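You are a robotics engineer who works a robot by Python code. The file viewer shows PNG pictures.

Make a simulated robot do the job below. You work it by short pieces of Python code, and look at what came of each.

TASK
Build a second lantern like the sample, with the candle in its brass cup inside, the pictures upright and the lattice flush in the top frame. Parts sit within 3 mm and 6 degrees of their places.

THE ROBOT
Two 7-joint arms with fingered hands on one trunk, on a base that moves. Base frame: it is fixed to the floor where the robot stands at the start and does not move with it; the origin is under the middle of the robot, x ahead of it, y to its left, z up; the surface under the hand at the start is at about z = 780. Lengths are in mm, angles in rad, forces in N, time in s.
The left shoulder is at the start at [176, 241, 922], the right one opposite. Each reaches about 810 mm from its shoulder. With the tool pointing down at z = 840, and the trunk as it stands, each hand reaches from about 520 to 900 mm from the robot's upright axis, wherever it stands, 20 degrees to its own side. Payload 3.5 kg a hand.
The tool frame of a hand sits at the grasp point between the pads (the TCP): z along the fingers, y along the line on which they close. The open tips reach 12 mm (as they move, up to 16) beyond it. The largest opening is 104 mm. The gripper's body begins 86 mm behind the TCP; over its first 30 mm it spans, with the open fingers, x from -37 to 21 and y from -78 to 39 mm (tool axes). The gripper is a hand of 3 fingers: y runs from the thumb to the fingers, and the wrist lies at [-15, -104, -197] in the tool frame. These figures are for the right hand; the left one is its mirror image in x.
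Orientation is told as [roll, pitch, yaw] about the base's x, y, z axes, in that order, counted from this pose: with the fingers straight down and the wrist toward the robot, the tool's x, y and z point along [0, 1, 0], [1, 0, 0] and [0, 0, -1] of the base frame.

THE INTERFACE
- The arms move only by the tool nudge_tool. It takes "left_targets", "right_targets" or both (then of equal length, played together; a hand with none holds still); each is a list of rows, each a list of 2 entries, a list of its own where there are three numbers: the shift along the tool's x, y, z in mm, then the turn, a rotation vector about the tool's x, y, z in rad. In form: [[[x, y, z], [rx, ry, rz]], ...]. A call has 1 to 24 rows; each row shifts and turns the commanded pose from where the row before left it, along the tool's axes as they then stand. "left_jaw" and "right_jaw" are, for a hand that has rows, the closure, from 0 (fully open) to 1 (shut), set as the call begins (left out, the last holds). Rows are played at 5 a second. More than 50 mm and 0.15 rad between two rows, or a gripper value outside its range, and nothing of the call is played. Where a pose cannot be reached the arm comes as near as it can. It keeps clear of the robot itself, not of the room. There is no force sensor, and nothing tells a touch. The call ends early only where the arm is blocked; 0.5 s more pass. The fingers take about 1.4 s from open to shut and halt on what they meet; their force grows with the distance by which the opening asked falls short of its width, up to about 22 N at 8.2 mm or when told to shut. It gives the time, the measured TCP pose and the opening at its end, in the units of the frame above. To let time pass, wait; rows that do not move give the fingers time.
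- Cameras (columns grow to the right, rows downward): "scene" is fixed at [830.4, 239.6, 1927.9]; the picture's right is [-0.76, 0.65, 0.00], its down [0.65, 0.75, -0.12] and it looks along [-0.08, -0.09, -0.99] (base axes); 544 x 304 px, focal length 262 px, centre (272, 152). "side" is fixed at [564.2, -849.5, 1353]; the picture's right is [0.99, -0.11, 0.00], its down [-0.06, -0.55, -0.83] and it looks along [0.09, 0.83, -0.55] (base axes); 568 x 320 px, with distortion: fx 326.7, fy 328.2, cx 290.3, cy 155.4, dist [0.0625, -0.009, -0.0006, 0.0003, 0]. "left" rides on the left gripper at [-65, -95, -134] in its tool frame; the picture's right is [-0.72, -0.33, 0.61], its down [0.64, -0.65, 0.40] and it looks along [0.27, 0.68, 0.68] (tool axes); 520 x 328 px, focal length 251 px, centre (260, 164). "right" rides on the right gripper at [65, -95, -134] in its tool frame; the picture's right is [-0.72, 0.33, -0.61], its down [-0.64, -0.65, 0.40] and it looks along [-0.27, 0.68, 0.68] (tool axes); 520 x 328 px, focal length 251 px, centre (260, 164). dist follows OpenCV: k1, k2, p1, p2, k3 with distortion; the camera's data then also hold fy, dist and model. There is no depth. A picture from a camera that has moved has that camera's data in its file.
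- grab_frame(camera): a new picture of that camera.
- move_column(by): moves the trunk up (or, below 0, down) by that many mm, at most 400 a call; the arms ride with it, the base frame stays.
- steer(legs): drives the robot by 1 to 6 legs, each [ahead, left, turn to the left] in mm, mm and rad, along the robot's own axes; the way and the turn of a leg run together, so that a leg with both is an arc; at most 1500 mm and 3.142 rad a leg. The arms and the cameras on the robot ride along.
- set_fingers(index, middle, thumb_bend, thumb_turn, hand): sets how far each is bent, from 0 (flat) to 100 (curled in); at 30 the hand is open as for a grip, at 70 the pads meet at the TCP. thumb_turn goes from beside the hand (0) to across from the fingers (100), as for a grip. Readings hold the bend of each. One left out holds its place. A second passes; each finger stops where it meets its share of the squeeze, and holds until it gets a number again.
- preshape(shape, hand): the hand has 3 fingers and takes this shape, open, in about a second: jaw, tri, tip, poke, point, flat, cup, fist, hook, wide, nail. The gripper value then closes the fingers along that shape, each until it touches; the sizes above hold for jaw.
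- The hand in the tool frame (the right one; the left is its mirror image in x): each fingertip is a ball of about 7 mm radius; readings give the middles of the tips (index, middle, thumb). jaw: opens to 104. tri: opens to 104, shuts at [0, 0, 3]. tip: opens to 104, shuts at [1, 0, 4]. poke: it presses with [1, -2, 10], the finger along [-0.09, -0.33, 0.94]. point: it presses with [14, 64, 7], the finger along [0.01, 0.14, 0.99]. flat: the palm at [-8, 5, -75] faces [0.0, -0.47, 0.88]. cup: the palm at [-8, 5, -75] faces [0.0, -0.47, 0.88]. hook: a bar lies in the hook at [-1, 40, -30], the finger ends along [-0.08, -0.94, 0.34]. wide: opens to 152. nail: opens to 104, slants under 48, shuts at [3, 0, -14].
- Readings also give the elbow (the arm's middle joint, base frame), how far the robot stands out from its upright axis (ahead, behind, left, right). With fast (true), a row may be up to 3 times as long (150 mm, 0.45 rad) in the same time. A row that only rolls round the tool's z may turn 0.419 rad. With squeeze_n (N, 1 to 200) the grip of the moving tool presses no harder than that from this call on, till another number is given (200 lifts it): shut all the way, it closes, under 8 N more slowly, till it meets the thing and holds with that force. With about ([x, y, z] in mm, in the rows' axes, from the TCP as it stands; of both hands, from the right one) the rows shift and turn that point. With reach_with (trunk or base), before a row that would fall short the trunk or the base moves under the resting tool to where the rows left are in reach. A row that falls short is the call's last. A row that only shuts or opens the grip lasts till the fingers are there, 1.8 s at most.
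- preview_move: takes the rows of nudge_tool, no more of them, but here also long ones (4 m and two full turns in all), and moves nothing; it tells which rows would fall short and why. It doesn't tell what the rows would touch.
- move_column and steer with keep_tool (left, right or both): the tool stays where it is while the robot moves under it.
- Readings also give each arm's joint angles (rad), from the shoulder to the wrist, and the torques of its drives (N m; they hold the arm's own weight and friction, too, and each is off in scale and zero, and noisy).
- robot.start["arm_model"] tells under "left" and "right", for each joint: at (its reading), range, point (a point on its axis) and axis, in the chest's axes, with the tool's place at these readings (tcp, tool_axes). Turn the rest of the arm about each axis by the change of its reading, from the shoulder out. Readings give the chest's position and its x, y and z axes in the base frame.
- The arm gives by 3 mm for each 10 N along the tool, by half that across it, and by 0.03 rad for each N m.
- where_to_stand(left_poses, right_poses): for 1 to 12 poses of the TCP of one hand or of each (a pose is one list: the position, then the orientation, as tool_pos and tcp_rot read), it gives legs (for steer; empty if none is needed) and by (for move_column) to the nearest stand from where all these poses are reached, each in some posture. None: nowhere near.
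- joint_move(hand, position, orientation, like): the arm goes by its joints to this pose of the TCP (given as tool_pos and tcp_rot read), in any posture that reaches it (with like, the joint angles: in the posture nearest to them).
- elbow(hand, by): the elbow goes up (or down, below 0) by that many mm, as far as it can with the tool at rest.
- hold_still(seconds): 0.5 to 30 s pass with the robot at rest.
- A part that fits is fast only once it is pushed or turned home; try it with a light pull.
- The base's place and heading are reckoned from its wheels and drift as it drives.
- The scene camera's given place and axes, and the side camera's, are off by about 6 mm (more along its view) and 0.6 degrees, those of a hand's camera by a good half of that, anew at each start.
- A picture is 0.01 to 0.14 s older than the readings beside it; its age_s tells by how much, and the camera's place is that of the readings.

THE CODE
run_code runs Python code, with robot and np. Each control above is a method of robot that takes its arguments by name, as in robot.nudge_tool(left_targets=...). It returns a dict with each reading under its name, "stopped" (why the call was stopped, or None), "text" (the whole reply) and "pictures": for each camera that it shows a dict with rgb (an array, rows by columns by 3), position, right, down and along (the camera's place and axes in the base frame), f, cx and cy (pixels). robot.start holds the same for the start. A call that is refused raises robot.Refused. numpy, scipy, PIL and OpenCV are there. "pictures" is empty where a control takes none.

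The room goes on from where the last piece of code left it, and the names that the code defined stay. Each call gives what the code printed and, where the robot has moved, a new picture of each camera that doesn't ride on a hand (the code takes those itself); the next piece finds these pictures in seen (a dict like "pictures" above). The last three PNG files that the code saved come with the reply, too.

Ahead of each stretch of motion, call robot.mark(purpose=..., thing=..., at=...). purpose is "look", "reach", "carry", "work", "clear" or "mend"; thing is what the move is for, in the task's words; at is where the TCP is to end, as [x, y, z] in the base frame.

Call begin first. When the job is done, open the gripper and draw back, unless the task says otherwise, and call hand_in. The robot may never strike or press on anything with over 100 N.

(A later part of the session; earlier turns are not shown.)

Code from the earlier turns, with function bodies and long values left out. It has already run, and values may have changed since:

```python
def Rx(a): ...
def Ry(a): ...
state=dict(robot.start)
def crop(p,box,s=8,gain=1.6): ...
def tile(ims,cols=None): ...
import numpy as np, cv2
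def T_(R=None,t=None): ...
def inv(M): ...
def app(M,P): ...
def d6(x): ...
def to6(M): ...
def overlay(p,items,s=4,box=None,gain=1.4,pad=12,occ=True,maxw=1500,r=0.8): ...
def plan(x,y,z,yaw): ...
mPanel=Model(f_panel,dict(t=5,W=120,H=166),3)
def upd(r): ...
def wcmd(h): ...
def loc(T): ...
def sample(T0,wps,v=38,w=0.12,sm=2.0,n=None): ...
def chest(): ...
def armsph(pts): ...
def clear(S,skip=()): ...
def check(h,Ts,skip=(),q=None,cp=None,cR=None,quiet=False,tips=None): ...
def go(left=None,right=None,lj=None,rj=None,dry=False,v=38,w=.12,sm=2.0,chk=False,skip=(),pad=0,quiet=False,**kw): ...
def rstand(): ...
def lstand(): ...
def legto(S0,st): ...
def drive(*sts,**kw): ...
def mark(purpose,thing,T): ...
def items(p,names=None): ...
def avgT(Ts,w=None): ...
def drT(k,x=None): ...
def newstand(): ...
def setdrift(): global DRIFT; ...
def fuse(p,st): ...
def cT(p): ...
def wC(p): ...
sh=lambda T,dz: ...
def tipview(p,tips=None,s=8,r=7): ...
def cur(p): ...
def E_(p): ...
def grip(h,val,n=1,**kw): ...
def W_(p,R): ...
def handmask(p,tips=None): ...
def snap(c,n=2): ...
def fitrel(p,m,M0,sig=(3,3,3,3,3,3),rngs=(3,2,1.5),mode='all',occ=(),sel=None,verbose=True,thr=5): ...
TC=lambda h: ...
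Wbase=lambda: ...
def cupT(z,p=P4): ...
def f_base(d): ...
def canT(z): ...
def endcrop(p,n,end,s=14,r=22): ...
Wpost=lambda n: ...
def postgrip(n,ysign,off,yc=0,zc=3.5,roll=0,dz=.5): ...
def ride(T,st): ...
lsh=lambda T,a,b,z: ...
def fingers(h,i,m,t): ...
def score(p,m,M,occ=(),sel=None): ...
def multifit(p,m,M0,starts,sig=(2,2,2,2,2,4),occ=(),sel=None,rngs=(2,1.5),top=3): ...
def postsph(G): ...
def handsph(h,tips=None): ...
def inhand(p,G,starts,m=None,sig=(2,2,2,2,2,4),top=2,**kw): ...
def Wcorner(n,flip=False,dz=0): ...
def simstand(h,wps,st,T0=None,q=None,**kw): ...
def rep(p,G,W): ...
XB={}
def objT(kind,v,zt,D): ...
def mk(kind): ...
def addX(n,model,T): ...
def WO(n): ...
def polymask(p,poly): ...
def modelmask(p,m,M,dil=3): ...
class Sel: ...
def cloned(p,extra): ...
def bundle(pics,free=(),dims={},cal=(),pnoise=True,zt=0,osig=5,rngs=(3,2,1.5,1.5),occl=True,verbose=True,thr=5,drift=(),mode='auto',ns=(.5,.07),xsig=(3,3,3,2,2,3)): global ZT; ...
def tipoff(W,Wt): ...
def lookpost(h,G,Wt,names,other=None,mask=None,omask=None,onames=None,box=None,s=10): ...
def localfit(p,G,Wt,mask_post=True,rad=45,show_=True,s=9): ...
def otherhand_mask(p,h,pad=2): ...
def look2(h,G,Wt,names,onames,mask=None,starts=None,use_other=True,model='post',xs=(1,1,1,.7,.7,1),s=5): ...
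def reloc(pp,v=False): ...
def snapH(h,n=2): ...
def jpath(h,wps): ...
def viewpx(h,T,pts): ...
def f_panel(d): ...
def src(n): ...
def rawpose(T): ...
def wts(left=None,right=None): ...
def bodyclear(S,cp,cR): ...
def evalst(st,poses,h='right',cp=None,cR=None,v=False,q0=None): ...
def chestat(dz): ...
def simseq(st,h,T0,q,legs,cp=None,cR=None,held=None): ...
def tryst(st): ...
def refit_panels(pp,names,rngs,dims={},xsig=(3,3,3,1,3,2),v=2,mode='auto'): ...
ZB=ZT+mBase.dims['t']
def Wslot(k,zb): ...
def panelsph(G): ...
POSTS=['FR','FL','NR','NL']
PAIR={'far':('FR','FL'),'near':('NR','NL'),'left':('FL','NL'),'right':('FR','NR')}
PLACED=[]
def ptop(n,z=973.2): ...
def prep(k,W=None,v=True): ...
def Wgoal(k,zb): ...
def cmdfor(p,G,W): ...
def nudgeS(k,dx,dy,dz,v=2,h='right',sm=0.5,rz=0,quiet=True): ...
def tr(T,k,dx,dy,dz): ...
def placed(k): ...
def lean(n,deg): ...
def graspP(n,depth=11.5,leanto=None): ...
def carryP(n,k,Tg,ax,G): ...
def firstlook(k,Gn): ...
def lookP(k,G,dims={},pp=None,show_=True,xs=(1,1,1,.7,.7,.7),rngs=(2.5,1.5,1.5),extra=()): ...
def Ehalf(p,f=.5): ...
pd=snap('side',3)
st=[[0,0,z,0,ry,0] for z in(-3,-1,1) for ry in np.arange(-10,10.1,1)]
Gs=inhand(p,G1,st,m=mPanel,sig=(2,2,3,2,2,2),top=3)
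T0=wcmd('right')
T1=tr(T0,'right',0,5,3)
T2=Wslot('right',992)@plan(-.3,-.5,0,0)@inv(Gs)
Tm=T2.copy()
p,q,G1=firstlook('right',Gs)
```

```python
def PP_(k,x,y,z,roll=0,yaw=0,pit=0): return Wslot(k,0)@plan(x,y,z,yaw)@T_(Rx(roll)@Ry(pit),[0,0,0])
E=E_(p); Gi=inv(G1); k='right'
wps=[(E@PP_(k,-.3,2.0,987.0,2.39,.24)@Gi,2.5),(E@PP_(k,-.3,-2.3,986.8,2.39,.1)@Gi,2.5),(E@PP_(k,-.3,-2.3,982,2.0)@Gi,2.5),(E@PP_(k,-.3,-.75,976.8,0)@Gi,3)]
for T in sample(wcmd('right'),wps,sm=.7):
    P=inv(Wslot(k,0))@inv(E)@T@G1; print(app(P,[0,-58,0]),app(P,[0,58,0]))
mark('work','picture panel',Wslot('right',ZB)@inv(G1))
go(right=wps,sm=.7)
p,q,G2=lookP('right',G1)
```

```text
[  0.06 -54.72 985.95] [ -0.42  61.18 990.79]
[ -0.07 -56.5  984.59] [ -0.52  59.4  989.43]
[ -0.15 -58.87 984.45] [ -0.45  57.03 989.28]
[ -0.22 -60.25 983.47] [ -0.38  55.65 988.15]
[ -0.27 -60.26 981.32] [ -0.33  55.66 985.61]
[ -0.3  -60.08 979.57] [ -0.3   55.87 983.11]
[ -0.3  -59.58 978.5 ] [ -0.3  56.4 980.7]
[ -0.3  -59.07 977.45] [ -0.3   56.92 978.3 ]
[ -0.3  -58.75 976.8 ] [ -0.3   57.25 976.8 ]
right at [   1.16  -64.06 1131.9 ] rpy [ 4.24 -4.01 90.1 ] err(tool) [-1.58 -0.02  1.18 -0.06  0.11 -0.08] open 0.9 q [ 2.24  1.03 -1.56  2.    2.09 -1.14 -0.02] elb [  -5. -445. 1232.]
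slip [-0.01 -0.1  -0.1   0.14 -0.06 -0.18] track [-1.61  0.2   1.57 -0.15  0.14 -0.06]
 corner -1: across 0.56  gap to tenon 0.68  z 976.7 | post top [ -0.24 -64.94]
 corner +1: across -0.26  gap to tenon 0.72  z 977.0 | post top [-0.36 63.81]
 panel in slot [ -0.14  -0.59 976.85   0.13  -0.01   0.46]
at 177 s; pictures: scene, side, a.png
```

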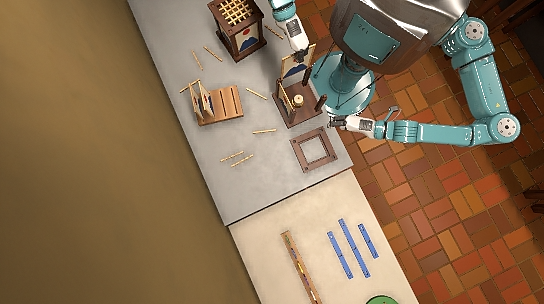

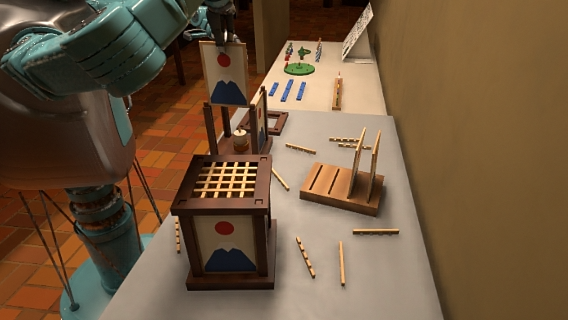

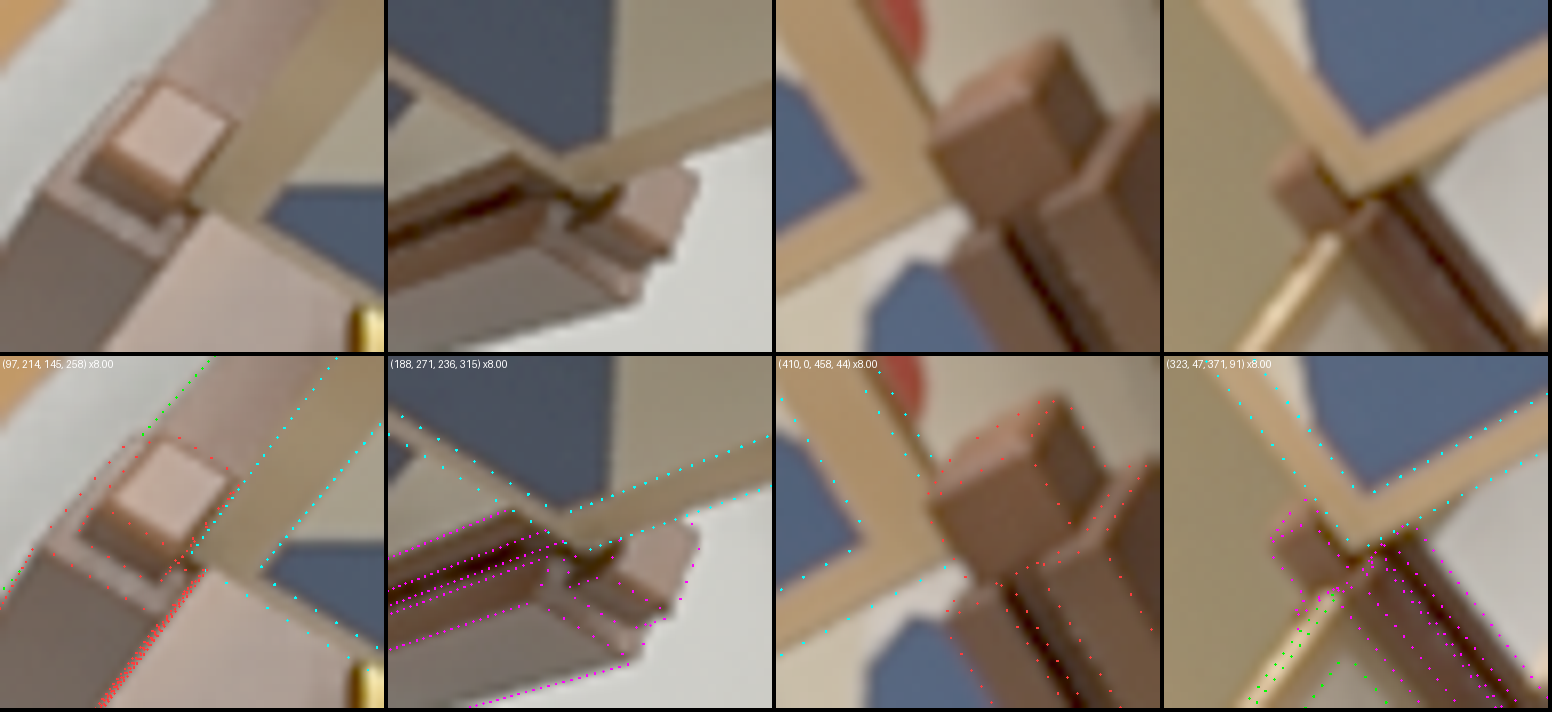

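```python
def trim(k,zb,gain=1.):
    o=lookP.o; dx=-o[:,0].mean(); rz=-np.degrees((o[0,0]-o[1,0])/116); dz=zb-o[:,2].min(); print('trim',round(dx,2),round(rz,2),round(dz,2))
    nudgeS(k,dx*gain,0,dz,rz=rz*gain,v=2)
trim('right',974.4)
p,q,G2=lookP('right',G2)
```

```text
trim -0.15 -0.41 -2.32
slip [-0.03  0.01  0.03 -0.11  0.29  0.02] track [-2.15 -0.39  1.77 -0.04 -0.36  0.01]
 corner -1: across -0.61  gap to tenon 0.68  z 974.3 | post top [ -0.32 -66.04]
 corner +1: across -0.38  gap to tenon 1.29  z 974.2 | post top [-0.48 63.28]
 panel in slot [ -0.89  -1.69 974.23  -0.07  -0.    -0.04]
at 178 s; pictures: scene, side, a.png
```

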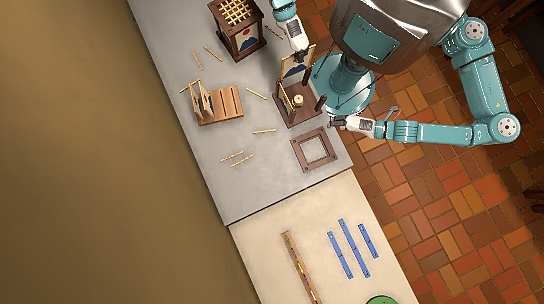

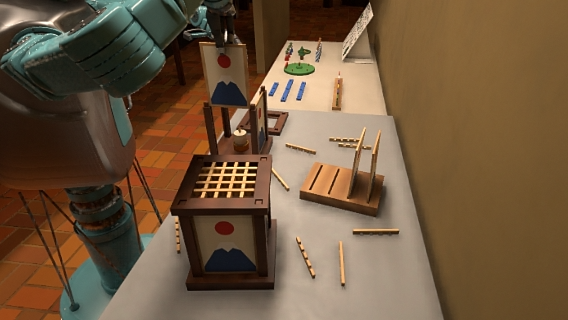

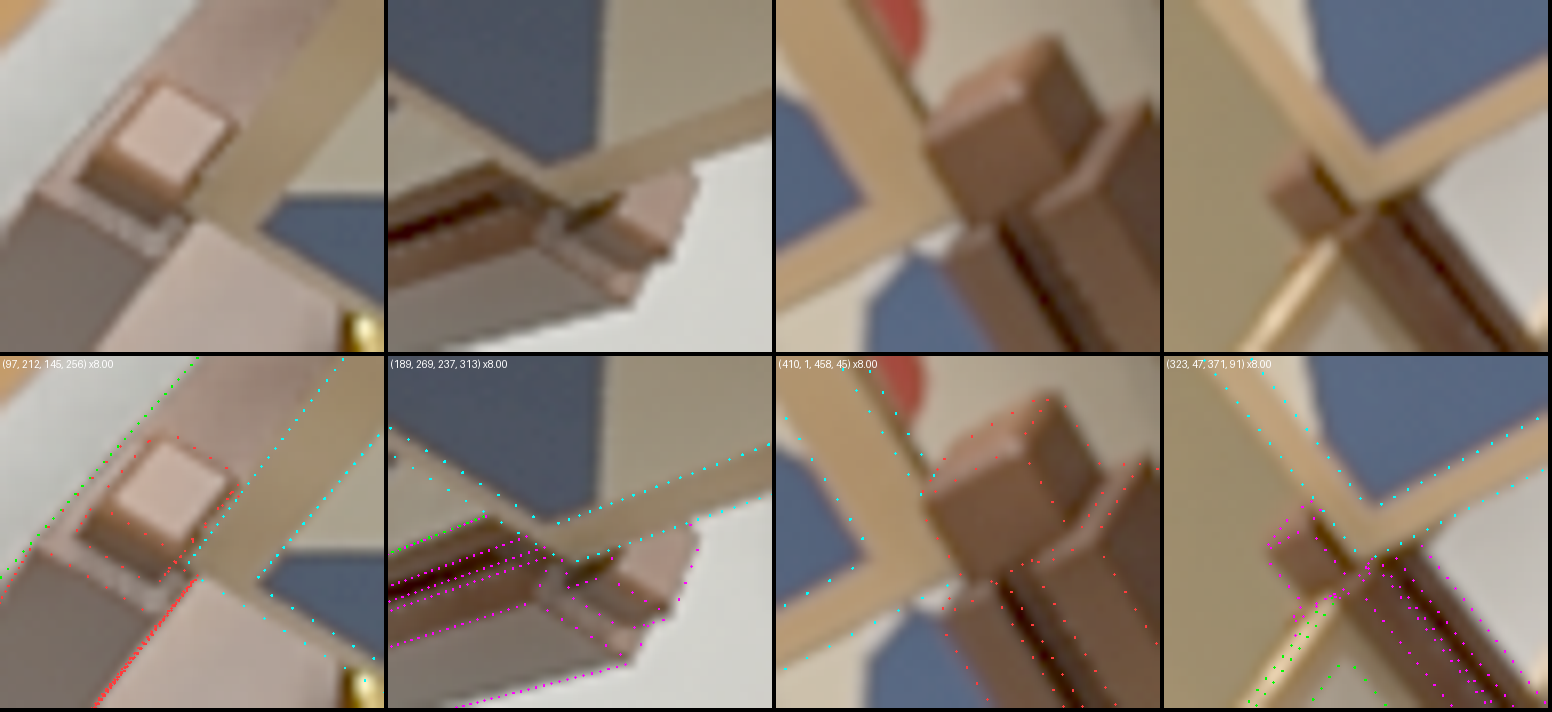

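```python
nudgeS('right',0.45,0.8,-0.3)
p,q,G2=lookP('right',G2)
```

```text
slip [-0.19 -0.18  0.08 -0.25 -0.5   0.  ] track [-1.79 -0.37  1.61 -0.02 -0.37  0.02]
 corner -1: across 0.17  gap to tenon 0.68  z 974.6 | post top [ -0.27 -66.47]
 corner +1: across 0.55  gap to tenon 1.83  z 973.4 | post top [-0.44 63.39]
 panel in slot [  0.01  -2.11 974.01  -0.58  -0.23  -0.11]
at 178 s; pictures: scene, side, a.png
```

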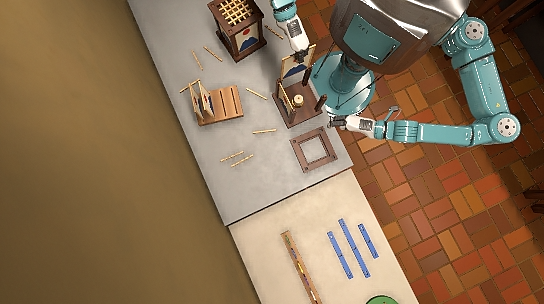

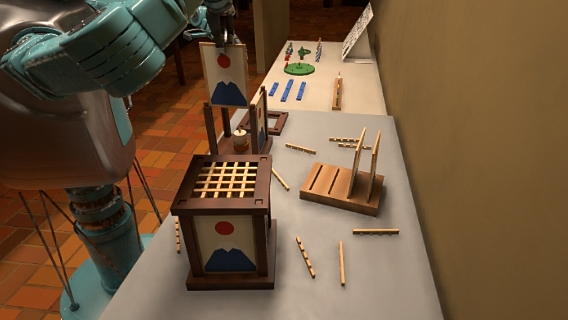

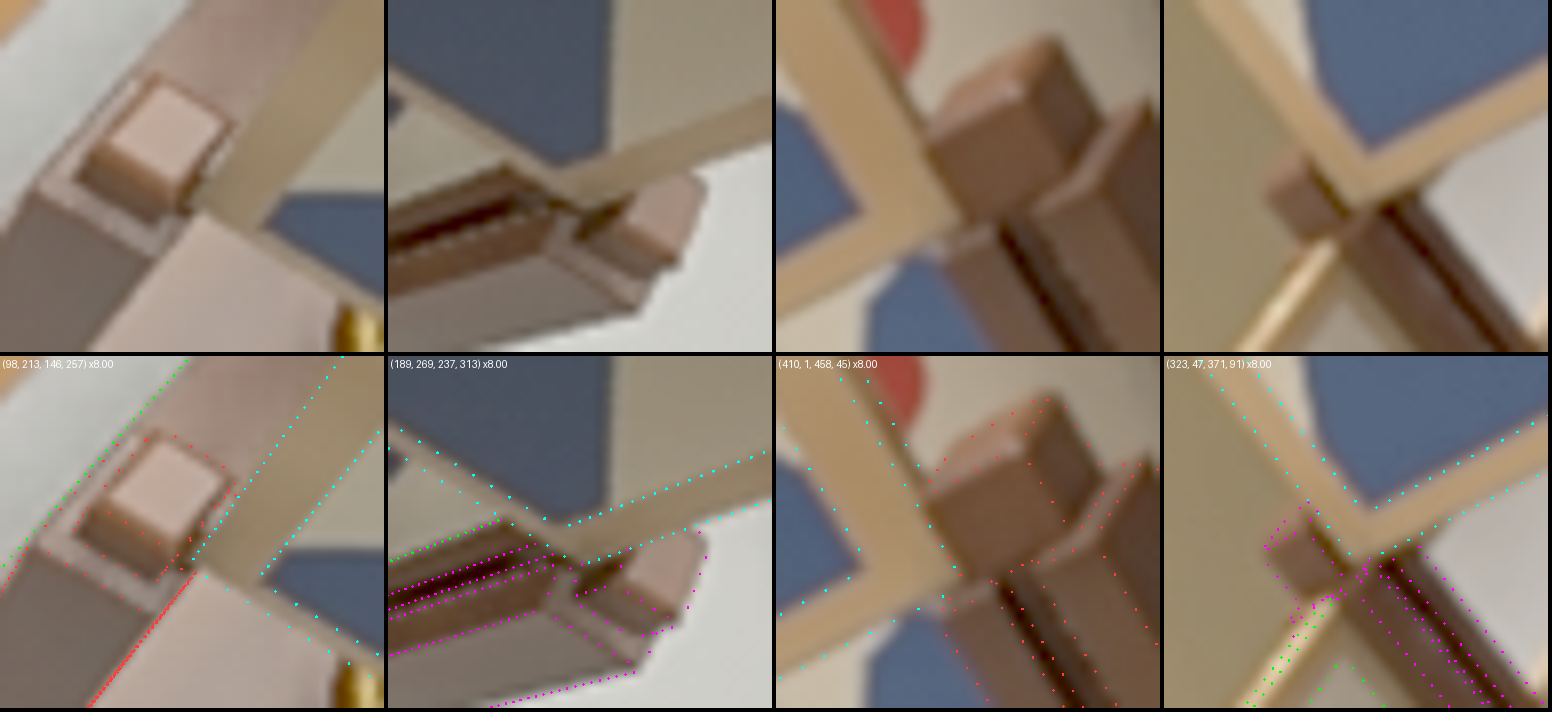

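```python
nudgeS('right',-0.2,0.0,1.5)
p,q,G2=lookP('right',G2); print(state['right_fingertips'])
```

```text
slip [-0.01 -0.09 -0.09 -0.24  0.01  0.04] track [-1.99 -0.17  2.36  0.01 -0.33  0.03]
 corner -1: across 0.60  gap to tenon 0.65  z 975.4 | post top [ -0.25 -66.45]
 corner +1: across 1.12  gap to tenon 1.81  z 974.3 | post top [-0.43 63.35]
 panel in slot [  0.52  -2.13 974.85  -0.53  -0.43  -0.17]
[[5.3, 5.3, 4.5], [-11.2, 6.9, 2.9], [0.1, -8.5, 2.5]]
at 179 s; pictures: scene, side, a.png
```

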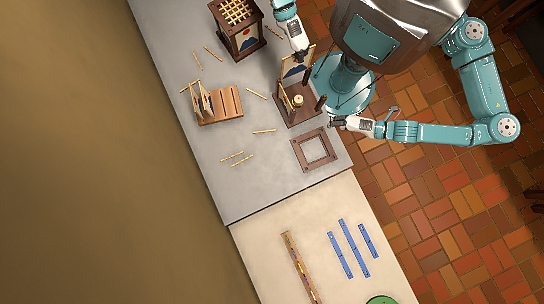

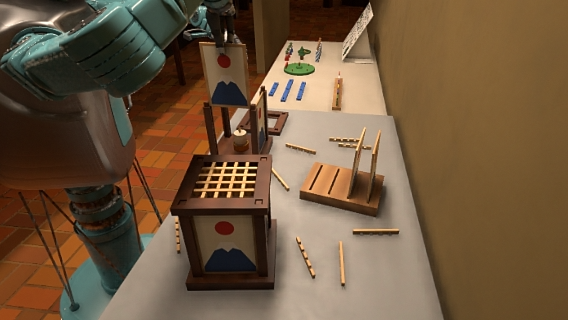

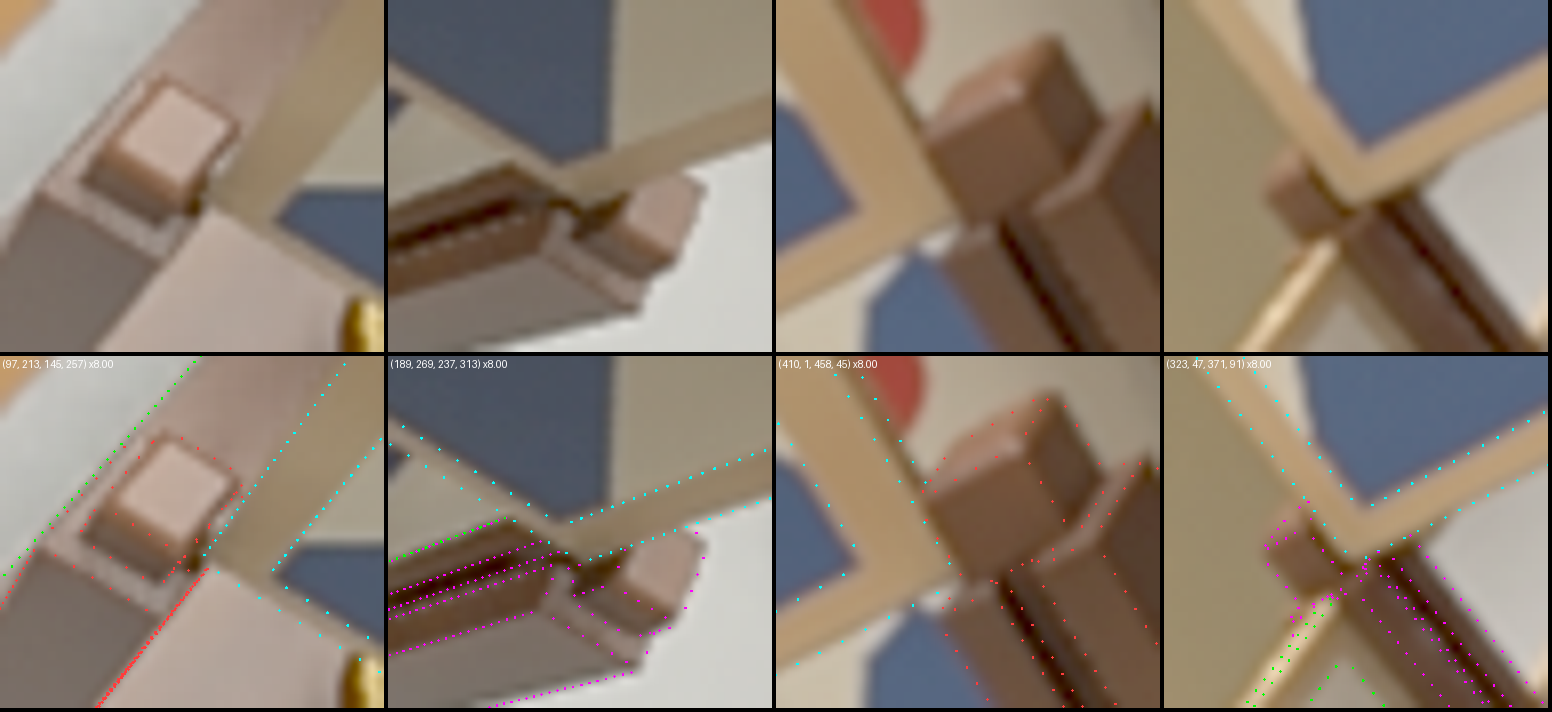

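```python
upd(robot.hold_still(seconds=1.0))
p,q,G2=lookP('right',G2,show_=False); print(state['right_fingertips'], state['right_bend'])
```

```text
slip [-0.01  0.03  0.05  0.   -0.03  0.01] track [-1.92 -0.14  2.25 -0.   -0.34  0.03]
 corner -1: across 0.67  gap to tenon 0.66  z 975.5 | post top [ -0.26 -66.52]
 corner +1: across 1.21  gap to tenon 1.88  z 974.3 | post top [-0.43 63.36]
 panel in slot [  0.59  -2.19 974.92  -0.57  -0.44  -0.18]
[[5.3, 5.3, 4.5], [-11.2, 6.9, 2.9], [0.1, -8.5, 2.5]] [70.0, 70.0, 69.0, 100.0]
at 180 s; pictures: scene, side
```

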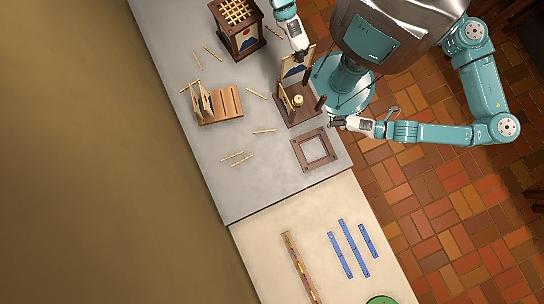

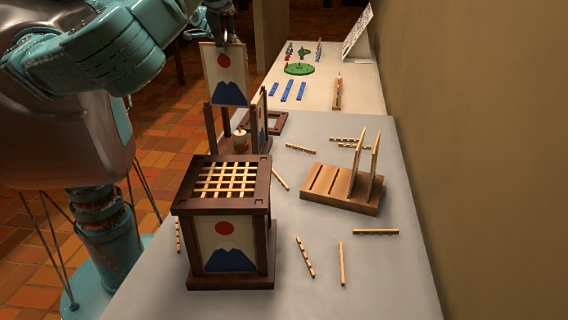

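```python
nudgeS('right',-0.95,1.2,-0.1,rz=0.22)
p,q,G2=lookP('right',G2)
```

```text
slip [-0.01  0.    0.08 -0.51  0.02  0.08] track [-1.56 -0.99  2.16 -0.07 -0.3   0.19]
 corner -1: across 0.42  gap to tenon 1.06  z 975.3 | post top [ -0.33 -65.16]
 corner +1: across 1.27  gap to tenon 1.86  z 974.3 | post top [-0.71 65.11]
 panel in slot [  0.33  -0.43 974.81  -0.49  -1.01  -0.23]
at 180 s; pictures: scene, side, a.png
```

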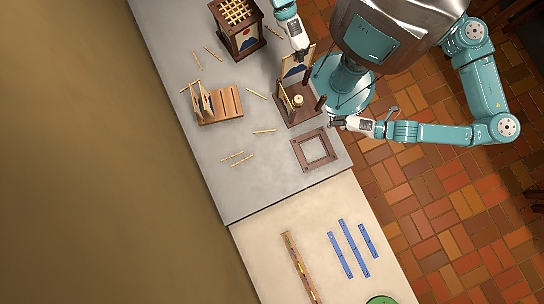

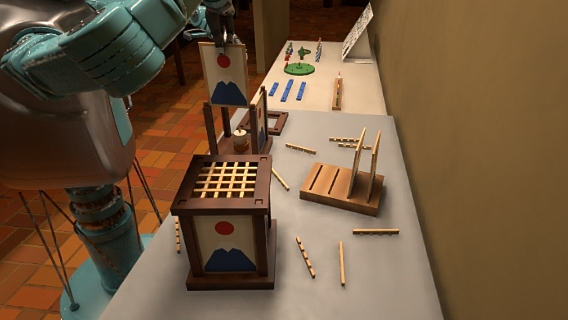

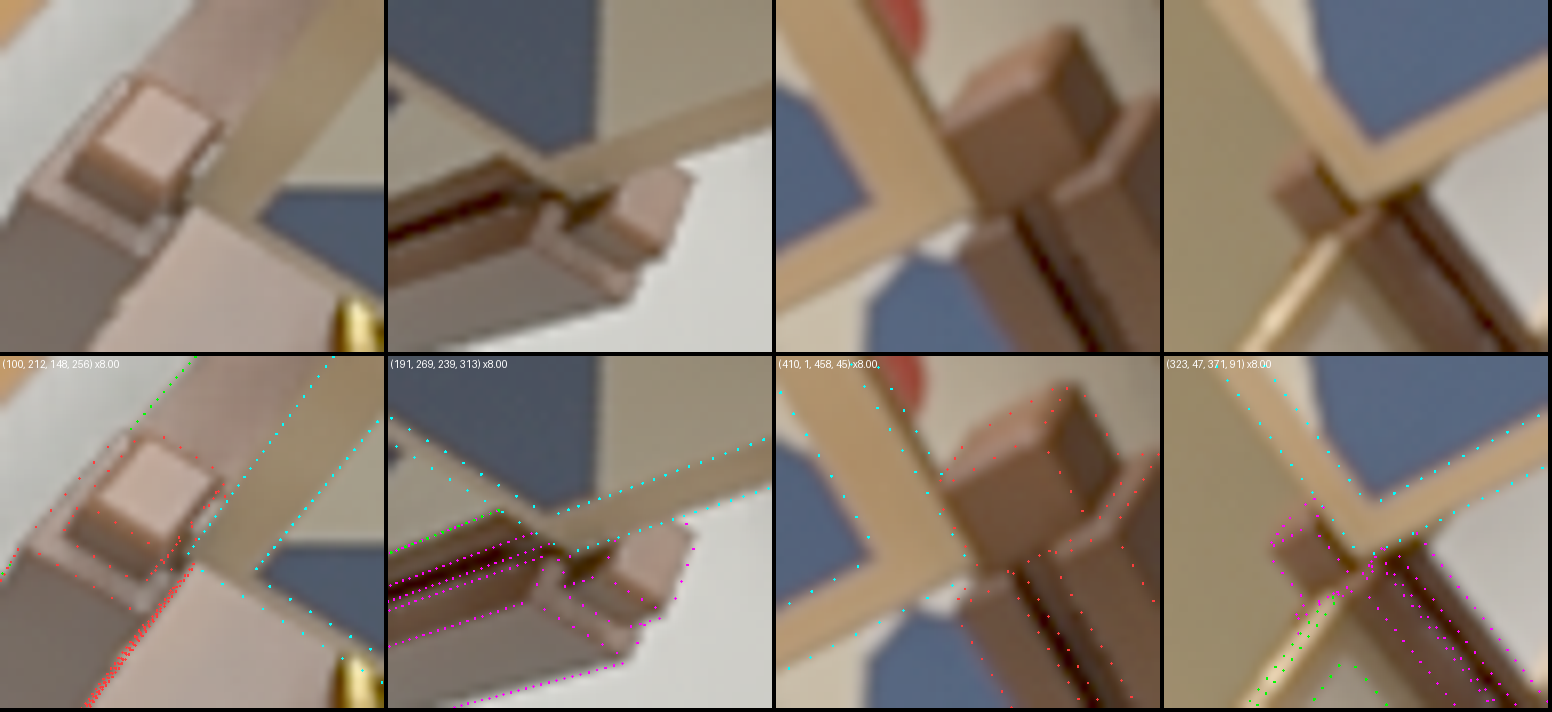

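```python
def prep(k,W=None,v=True):
    W=WO('h') if W is None else W; S=inv(loc(Wslot(k,0))); P=S@loc(W); w=mPanel.dims['W']/2
    nm=sorted(PAIR[k],key=lambda n:app(S,ptop(n))[1]); out=[]; tops=[]
    for s,n in zip((-1,1),nm):
        t=app(S,ptop(n)); R=(S@loc(WO(n)))[:3,:3]; yw=(np.degrees(np.arctan2(R[1,0],R[0,0]))+45)%90-45; gx=t[0]+s*7.3*np.sin(np.radians(yw)); tops.append(t)
        c=app(P,[0,s*w,0]); zb=c[2]
        if zb<973.2: c=c+P[:3,2]*(973.2-zb)/P[2,2]
        out.append([c[0]-gx,s*(t[1]-c[1])-5.76,zb])
        if v: print(' %s: across %.2f  gap to tenon %.2f  z %.1f | post top'%(n,*out[-1]),t[:2],'yaw %.1f'%yw)
    if v: print(' panel in slot',to6(P))
    return np.array(out),tops
prep('right')
nudgeS('right',0.6,-0.2,2.2)
p,q,G2=lookP('right',G2)
```

```text
FR: across 0.47  gap to tenon 1.06  z 975.3 | post top [ -0.33 -65.16] yaw 0.4
 NR: across 1.27  gap to tenon 1.86  z 974.3 | post top [-0.71 65.11] yaw 0.0
 panel in slot [  0.33  -0.43 974.81  -0.49  -1.01  -0.23]
slip [ 0.01  0.02  0.05  0.28 -0.27  0.02] track [-1.77 -0.55  1.81 -0.07 -0.32  0.23]
 FR: across 0.58  gap to tenon 0.73  z 978.1 | post top [ -0.25 -66.04] yaw 0.4
 NR: across 1.34  gap to tenon 1.31  z 976.5 | post top [-0.46 63.34] yaw -0.0
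 panel in slot [  0.58  -1.64 977.32  -0.78  -0.72  -0.29]
at 181 s; pictures: scene, side, a.png
```

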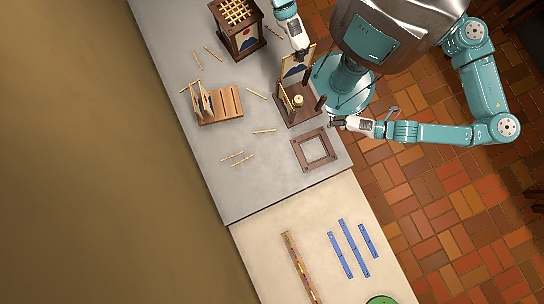

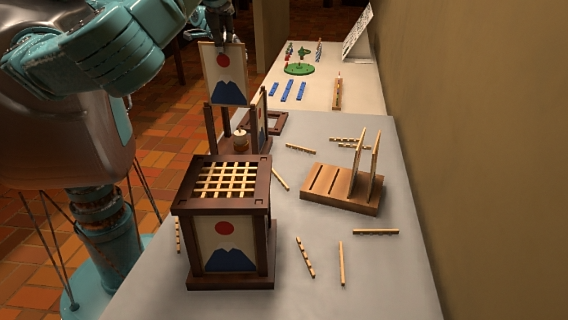

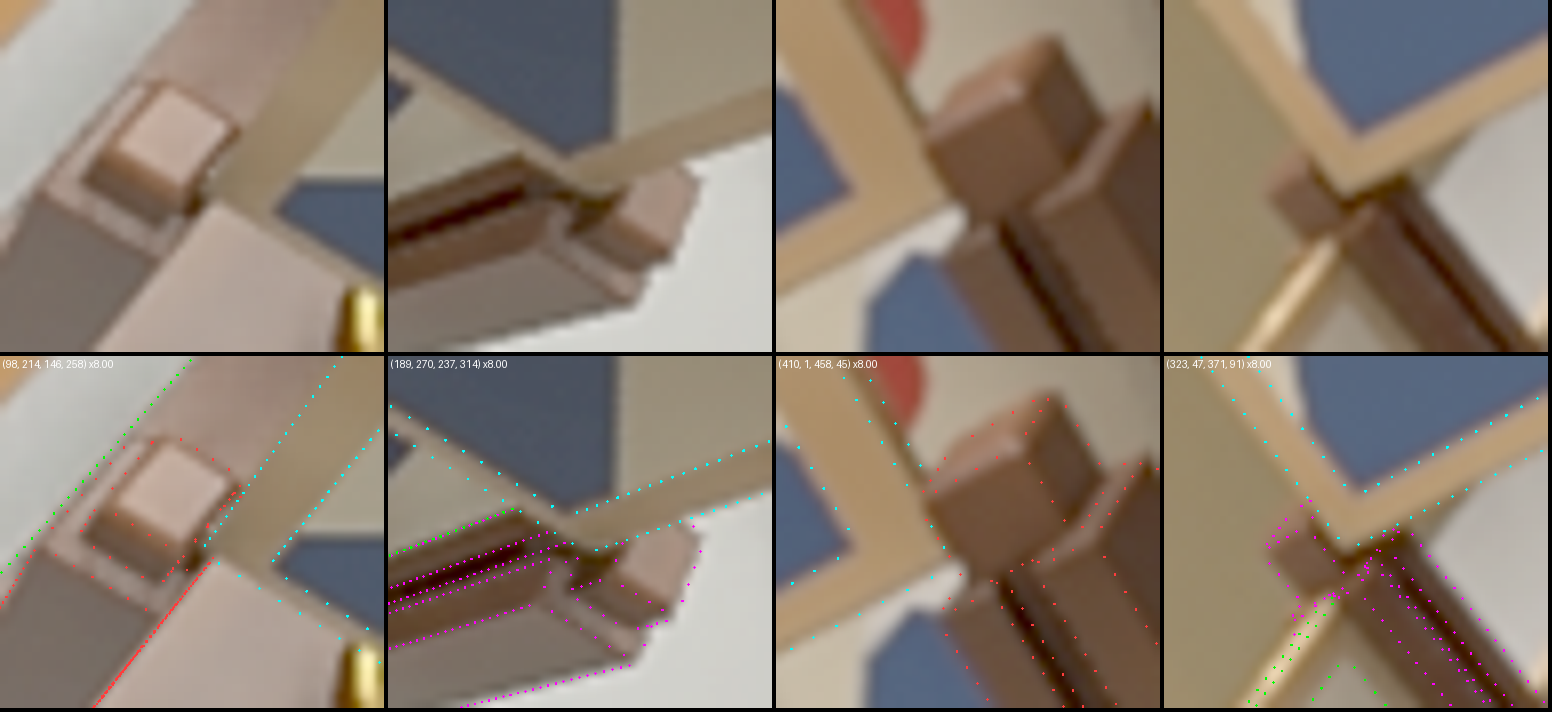

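```python
nudgeS('right',-0.75,0.5,-1.0,rz=0.36)
p,q,G2=lookP('right',G2)
```

```text
slip [ 0.05 -0.13 -0.24 -0.09 -0.06 -0.08] track [-1.57 -0.23  1.57 -0.   -0.33  0.07]
 FR: across 0.67  gap to tenon 0.71  z 977.7 | post top [ -0.19 -65.52] yaw 0.3
 NR: across 0.20  gap to tenon 0.84  z 976.0 | post top [-0.37 63.37] yaw 0.1
 panel in slot [  0.14  -1.14 976.84  -0.86  -0.77   0.3 ]
at 182 s; pictures: scene, side, a.png
```

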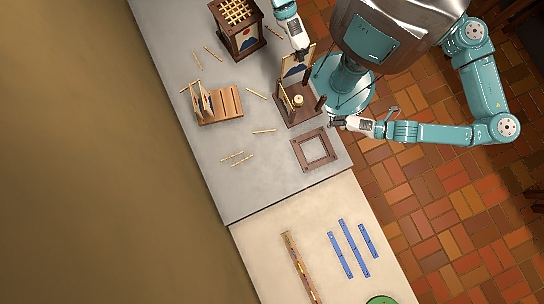

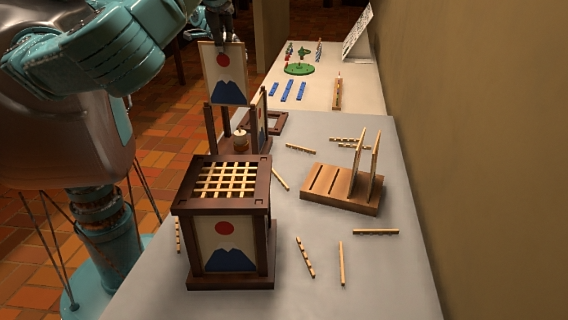

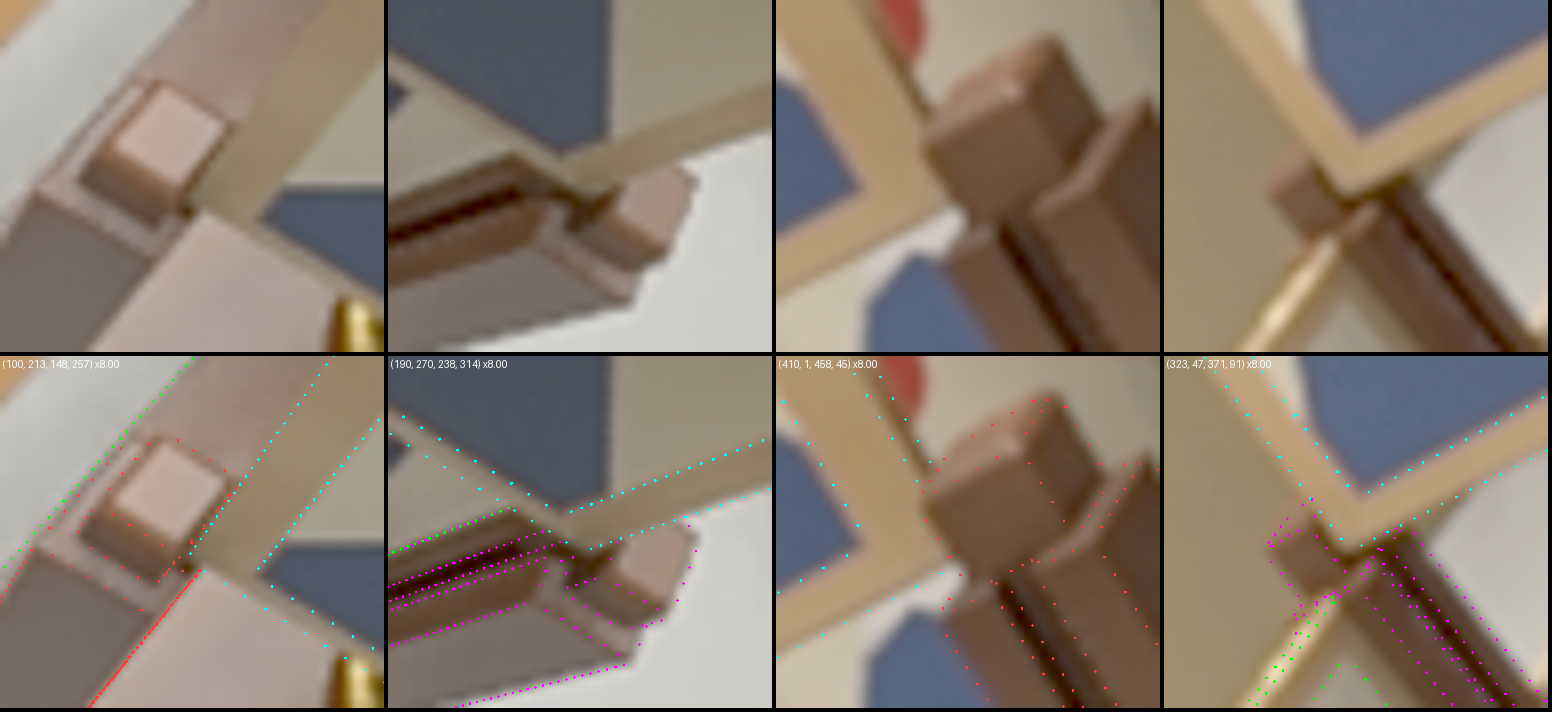

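```python
nudgeS('right',-0.1,0,-2.6,v=1.3)
p,q,G2=lookP('right',G2)
```

```text
slip [-0.16  0.1   0.17  0.03  0.06  0.06] track [-1.66 -0.45  1.4  -0.04 -0.34  0.05]
 FR: across 0.51  gap to tenon 0.71  z 975.0 | post top [ -0.27 -65.62] yaw 0.3
 NR: across 0.17  gap to tenon 0.90  z 973.4 | post top [-0.5  63.32] yaw 0.0
 panel in slot [ -0.06  -1.24 974.22  -0.81  -0.77   0.26]
at 183 s; pictures: scene, side, a.png
```

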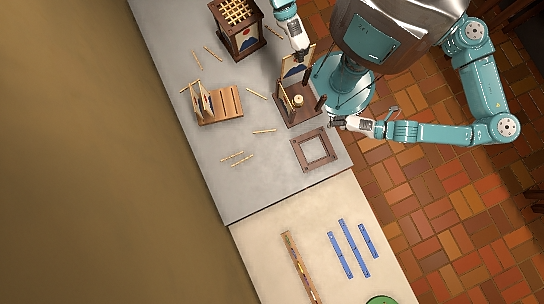

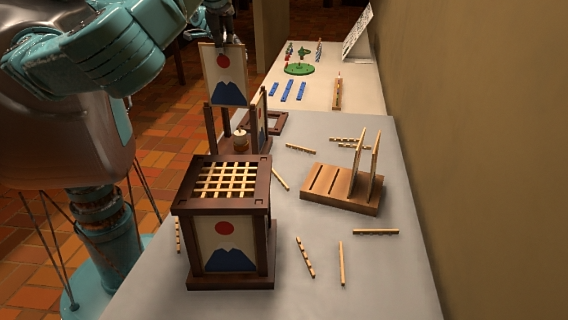

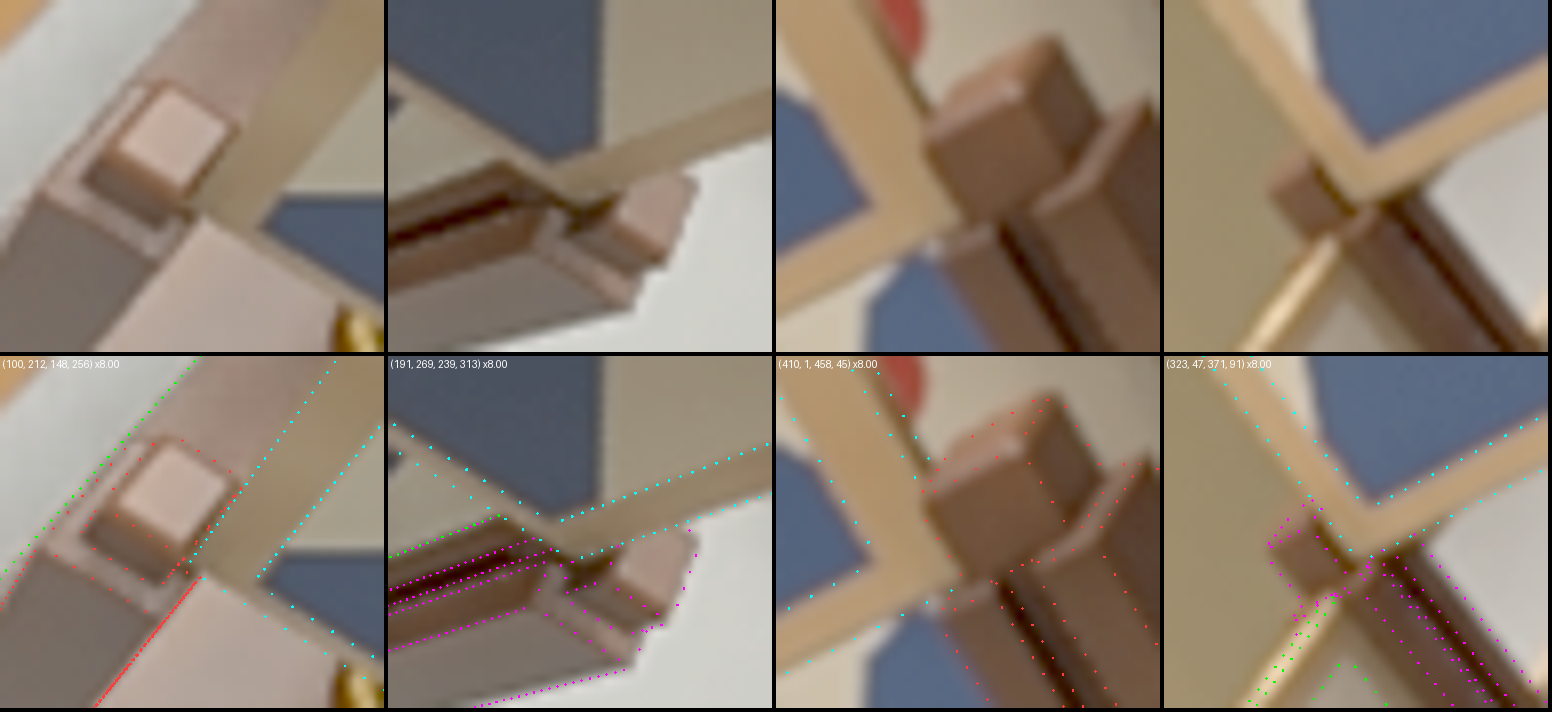

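```python
nudgeS('right',-0.2,0,-2.2,v=1.1)
p,q,G2=lookP('right',G2)
```

```text
slip [ 0.01 -0.05 -0.07  0.08 -0.04  0.01] track [-1.56 -0.03  1.48 -0.01 -0.34  0.08]
 FR: across 0.25  gap to tenon 0.67  z 972.9 | post top [ -0.19 -65.56] yaw 0.3
 NR: across -0.06  gap to tenon 0.90  z 971.2 | post top [-0.41 63.37] yaw 0.0
 panel in slot [ -0.21  -1.23 972.03  -0.85  -0.65   0.23]
at 183 s; pictures: scene, side, a.png
```

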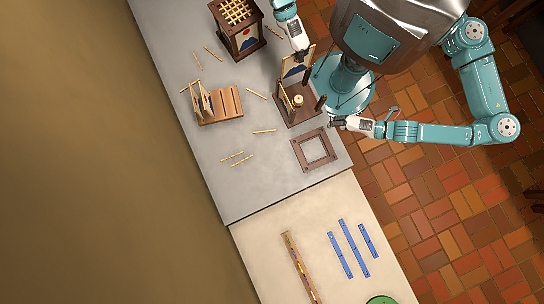

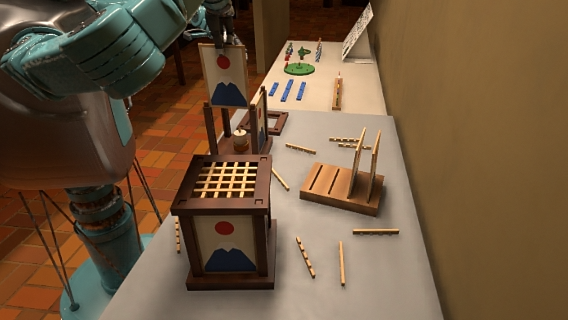

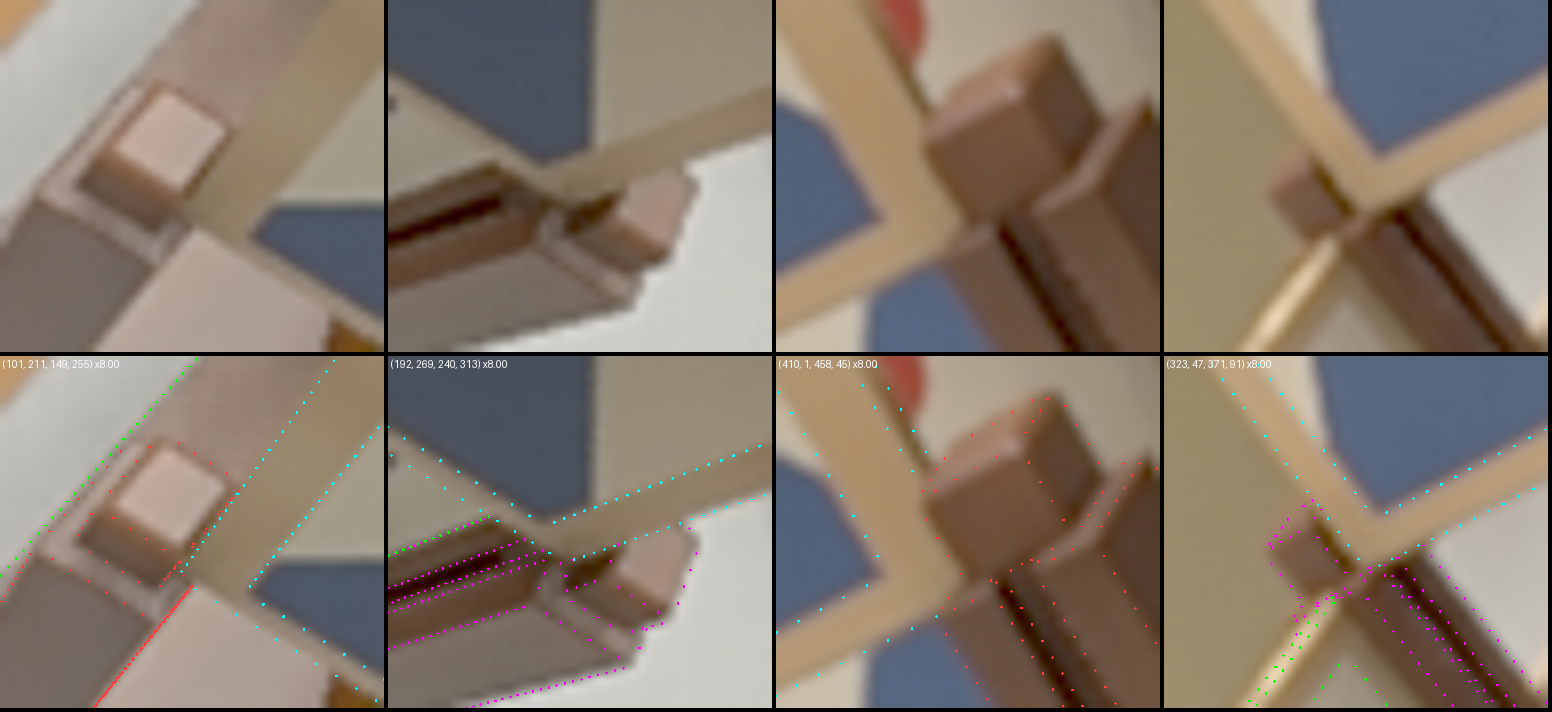

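```python
def slide(k,p,G,x=0,y=0):
    Cw=drT(p['stand'])@p['cmd']; e=to6(inv(Cw)@cur(p)); Gi=inv(G); E=E_(p); g=to6(inv(Wslot(k,0))@Wgoal(k,0))
    P0=to6(inv(Wslot(k,0))@WO('h'))
    Tm=E@PP_(k,P0[0],P0[1],955,0,g[5])@Gi; f=lambda T:T@d6(-.4*e)
    go(right=[(Tm,5),(f(PP_(k,x,y,ZB+9,0,g[5]*.5)@Gi),15),(f(PP_(k,x,y,ZB+.7,0,g[5]*.5)@Gi),4)],sm=1.5)
    p,q,G3=lookP(k,G,show_=False); nm=['h','base']+POSTS+PLACED
    tile([overlay(p,items(p,nm),3,box=(0,60,340,328)),overlay(q,items(q,nm),3,box=(240,0,520,268))]).save('a.png'); return p,q,G3
p,q,G3=slide('right',p,G2,-.2,-.4)
```

```text
right at [  1.01 -63.9  959.1 ] rpy [ 4.81 -3.32 89.98] err(tool) [-1.37 -0.35  0.74 -0.02  0.04 -0.07] open 0.3 q [ 1.94  1.11 -1.78  2.18  1.72 -0.79 -0.03] elb [   2. -459. 1170.]
slip [-0.01 -0.09 -0.02 -0.03 -0.16 -0.05] track [-2.03 -0.36  0.25 -0.07  0.01 -0.12]
 FR: across -0.03  gap to tenon -0.05  z 804.8 | post top [ -0.39 -65.46] yaw 0.1
 NR: across -0.47  gap to tenon 1.59  z 804.7 | post top [-0.45 63.44] yaw 0.0
 panel in slot [ -0.33  -1.9  804.77  -0.03  -0.12   0.24]
at 187 s; pictures: scene, side, a.png
```

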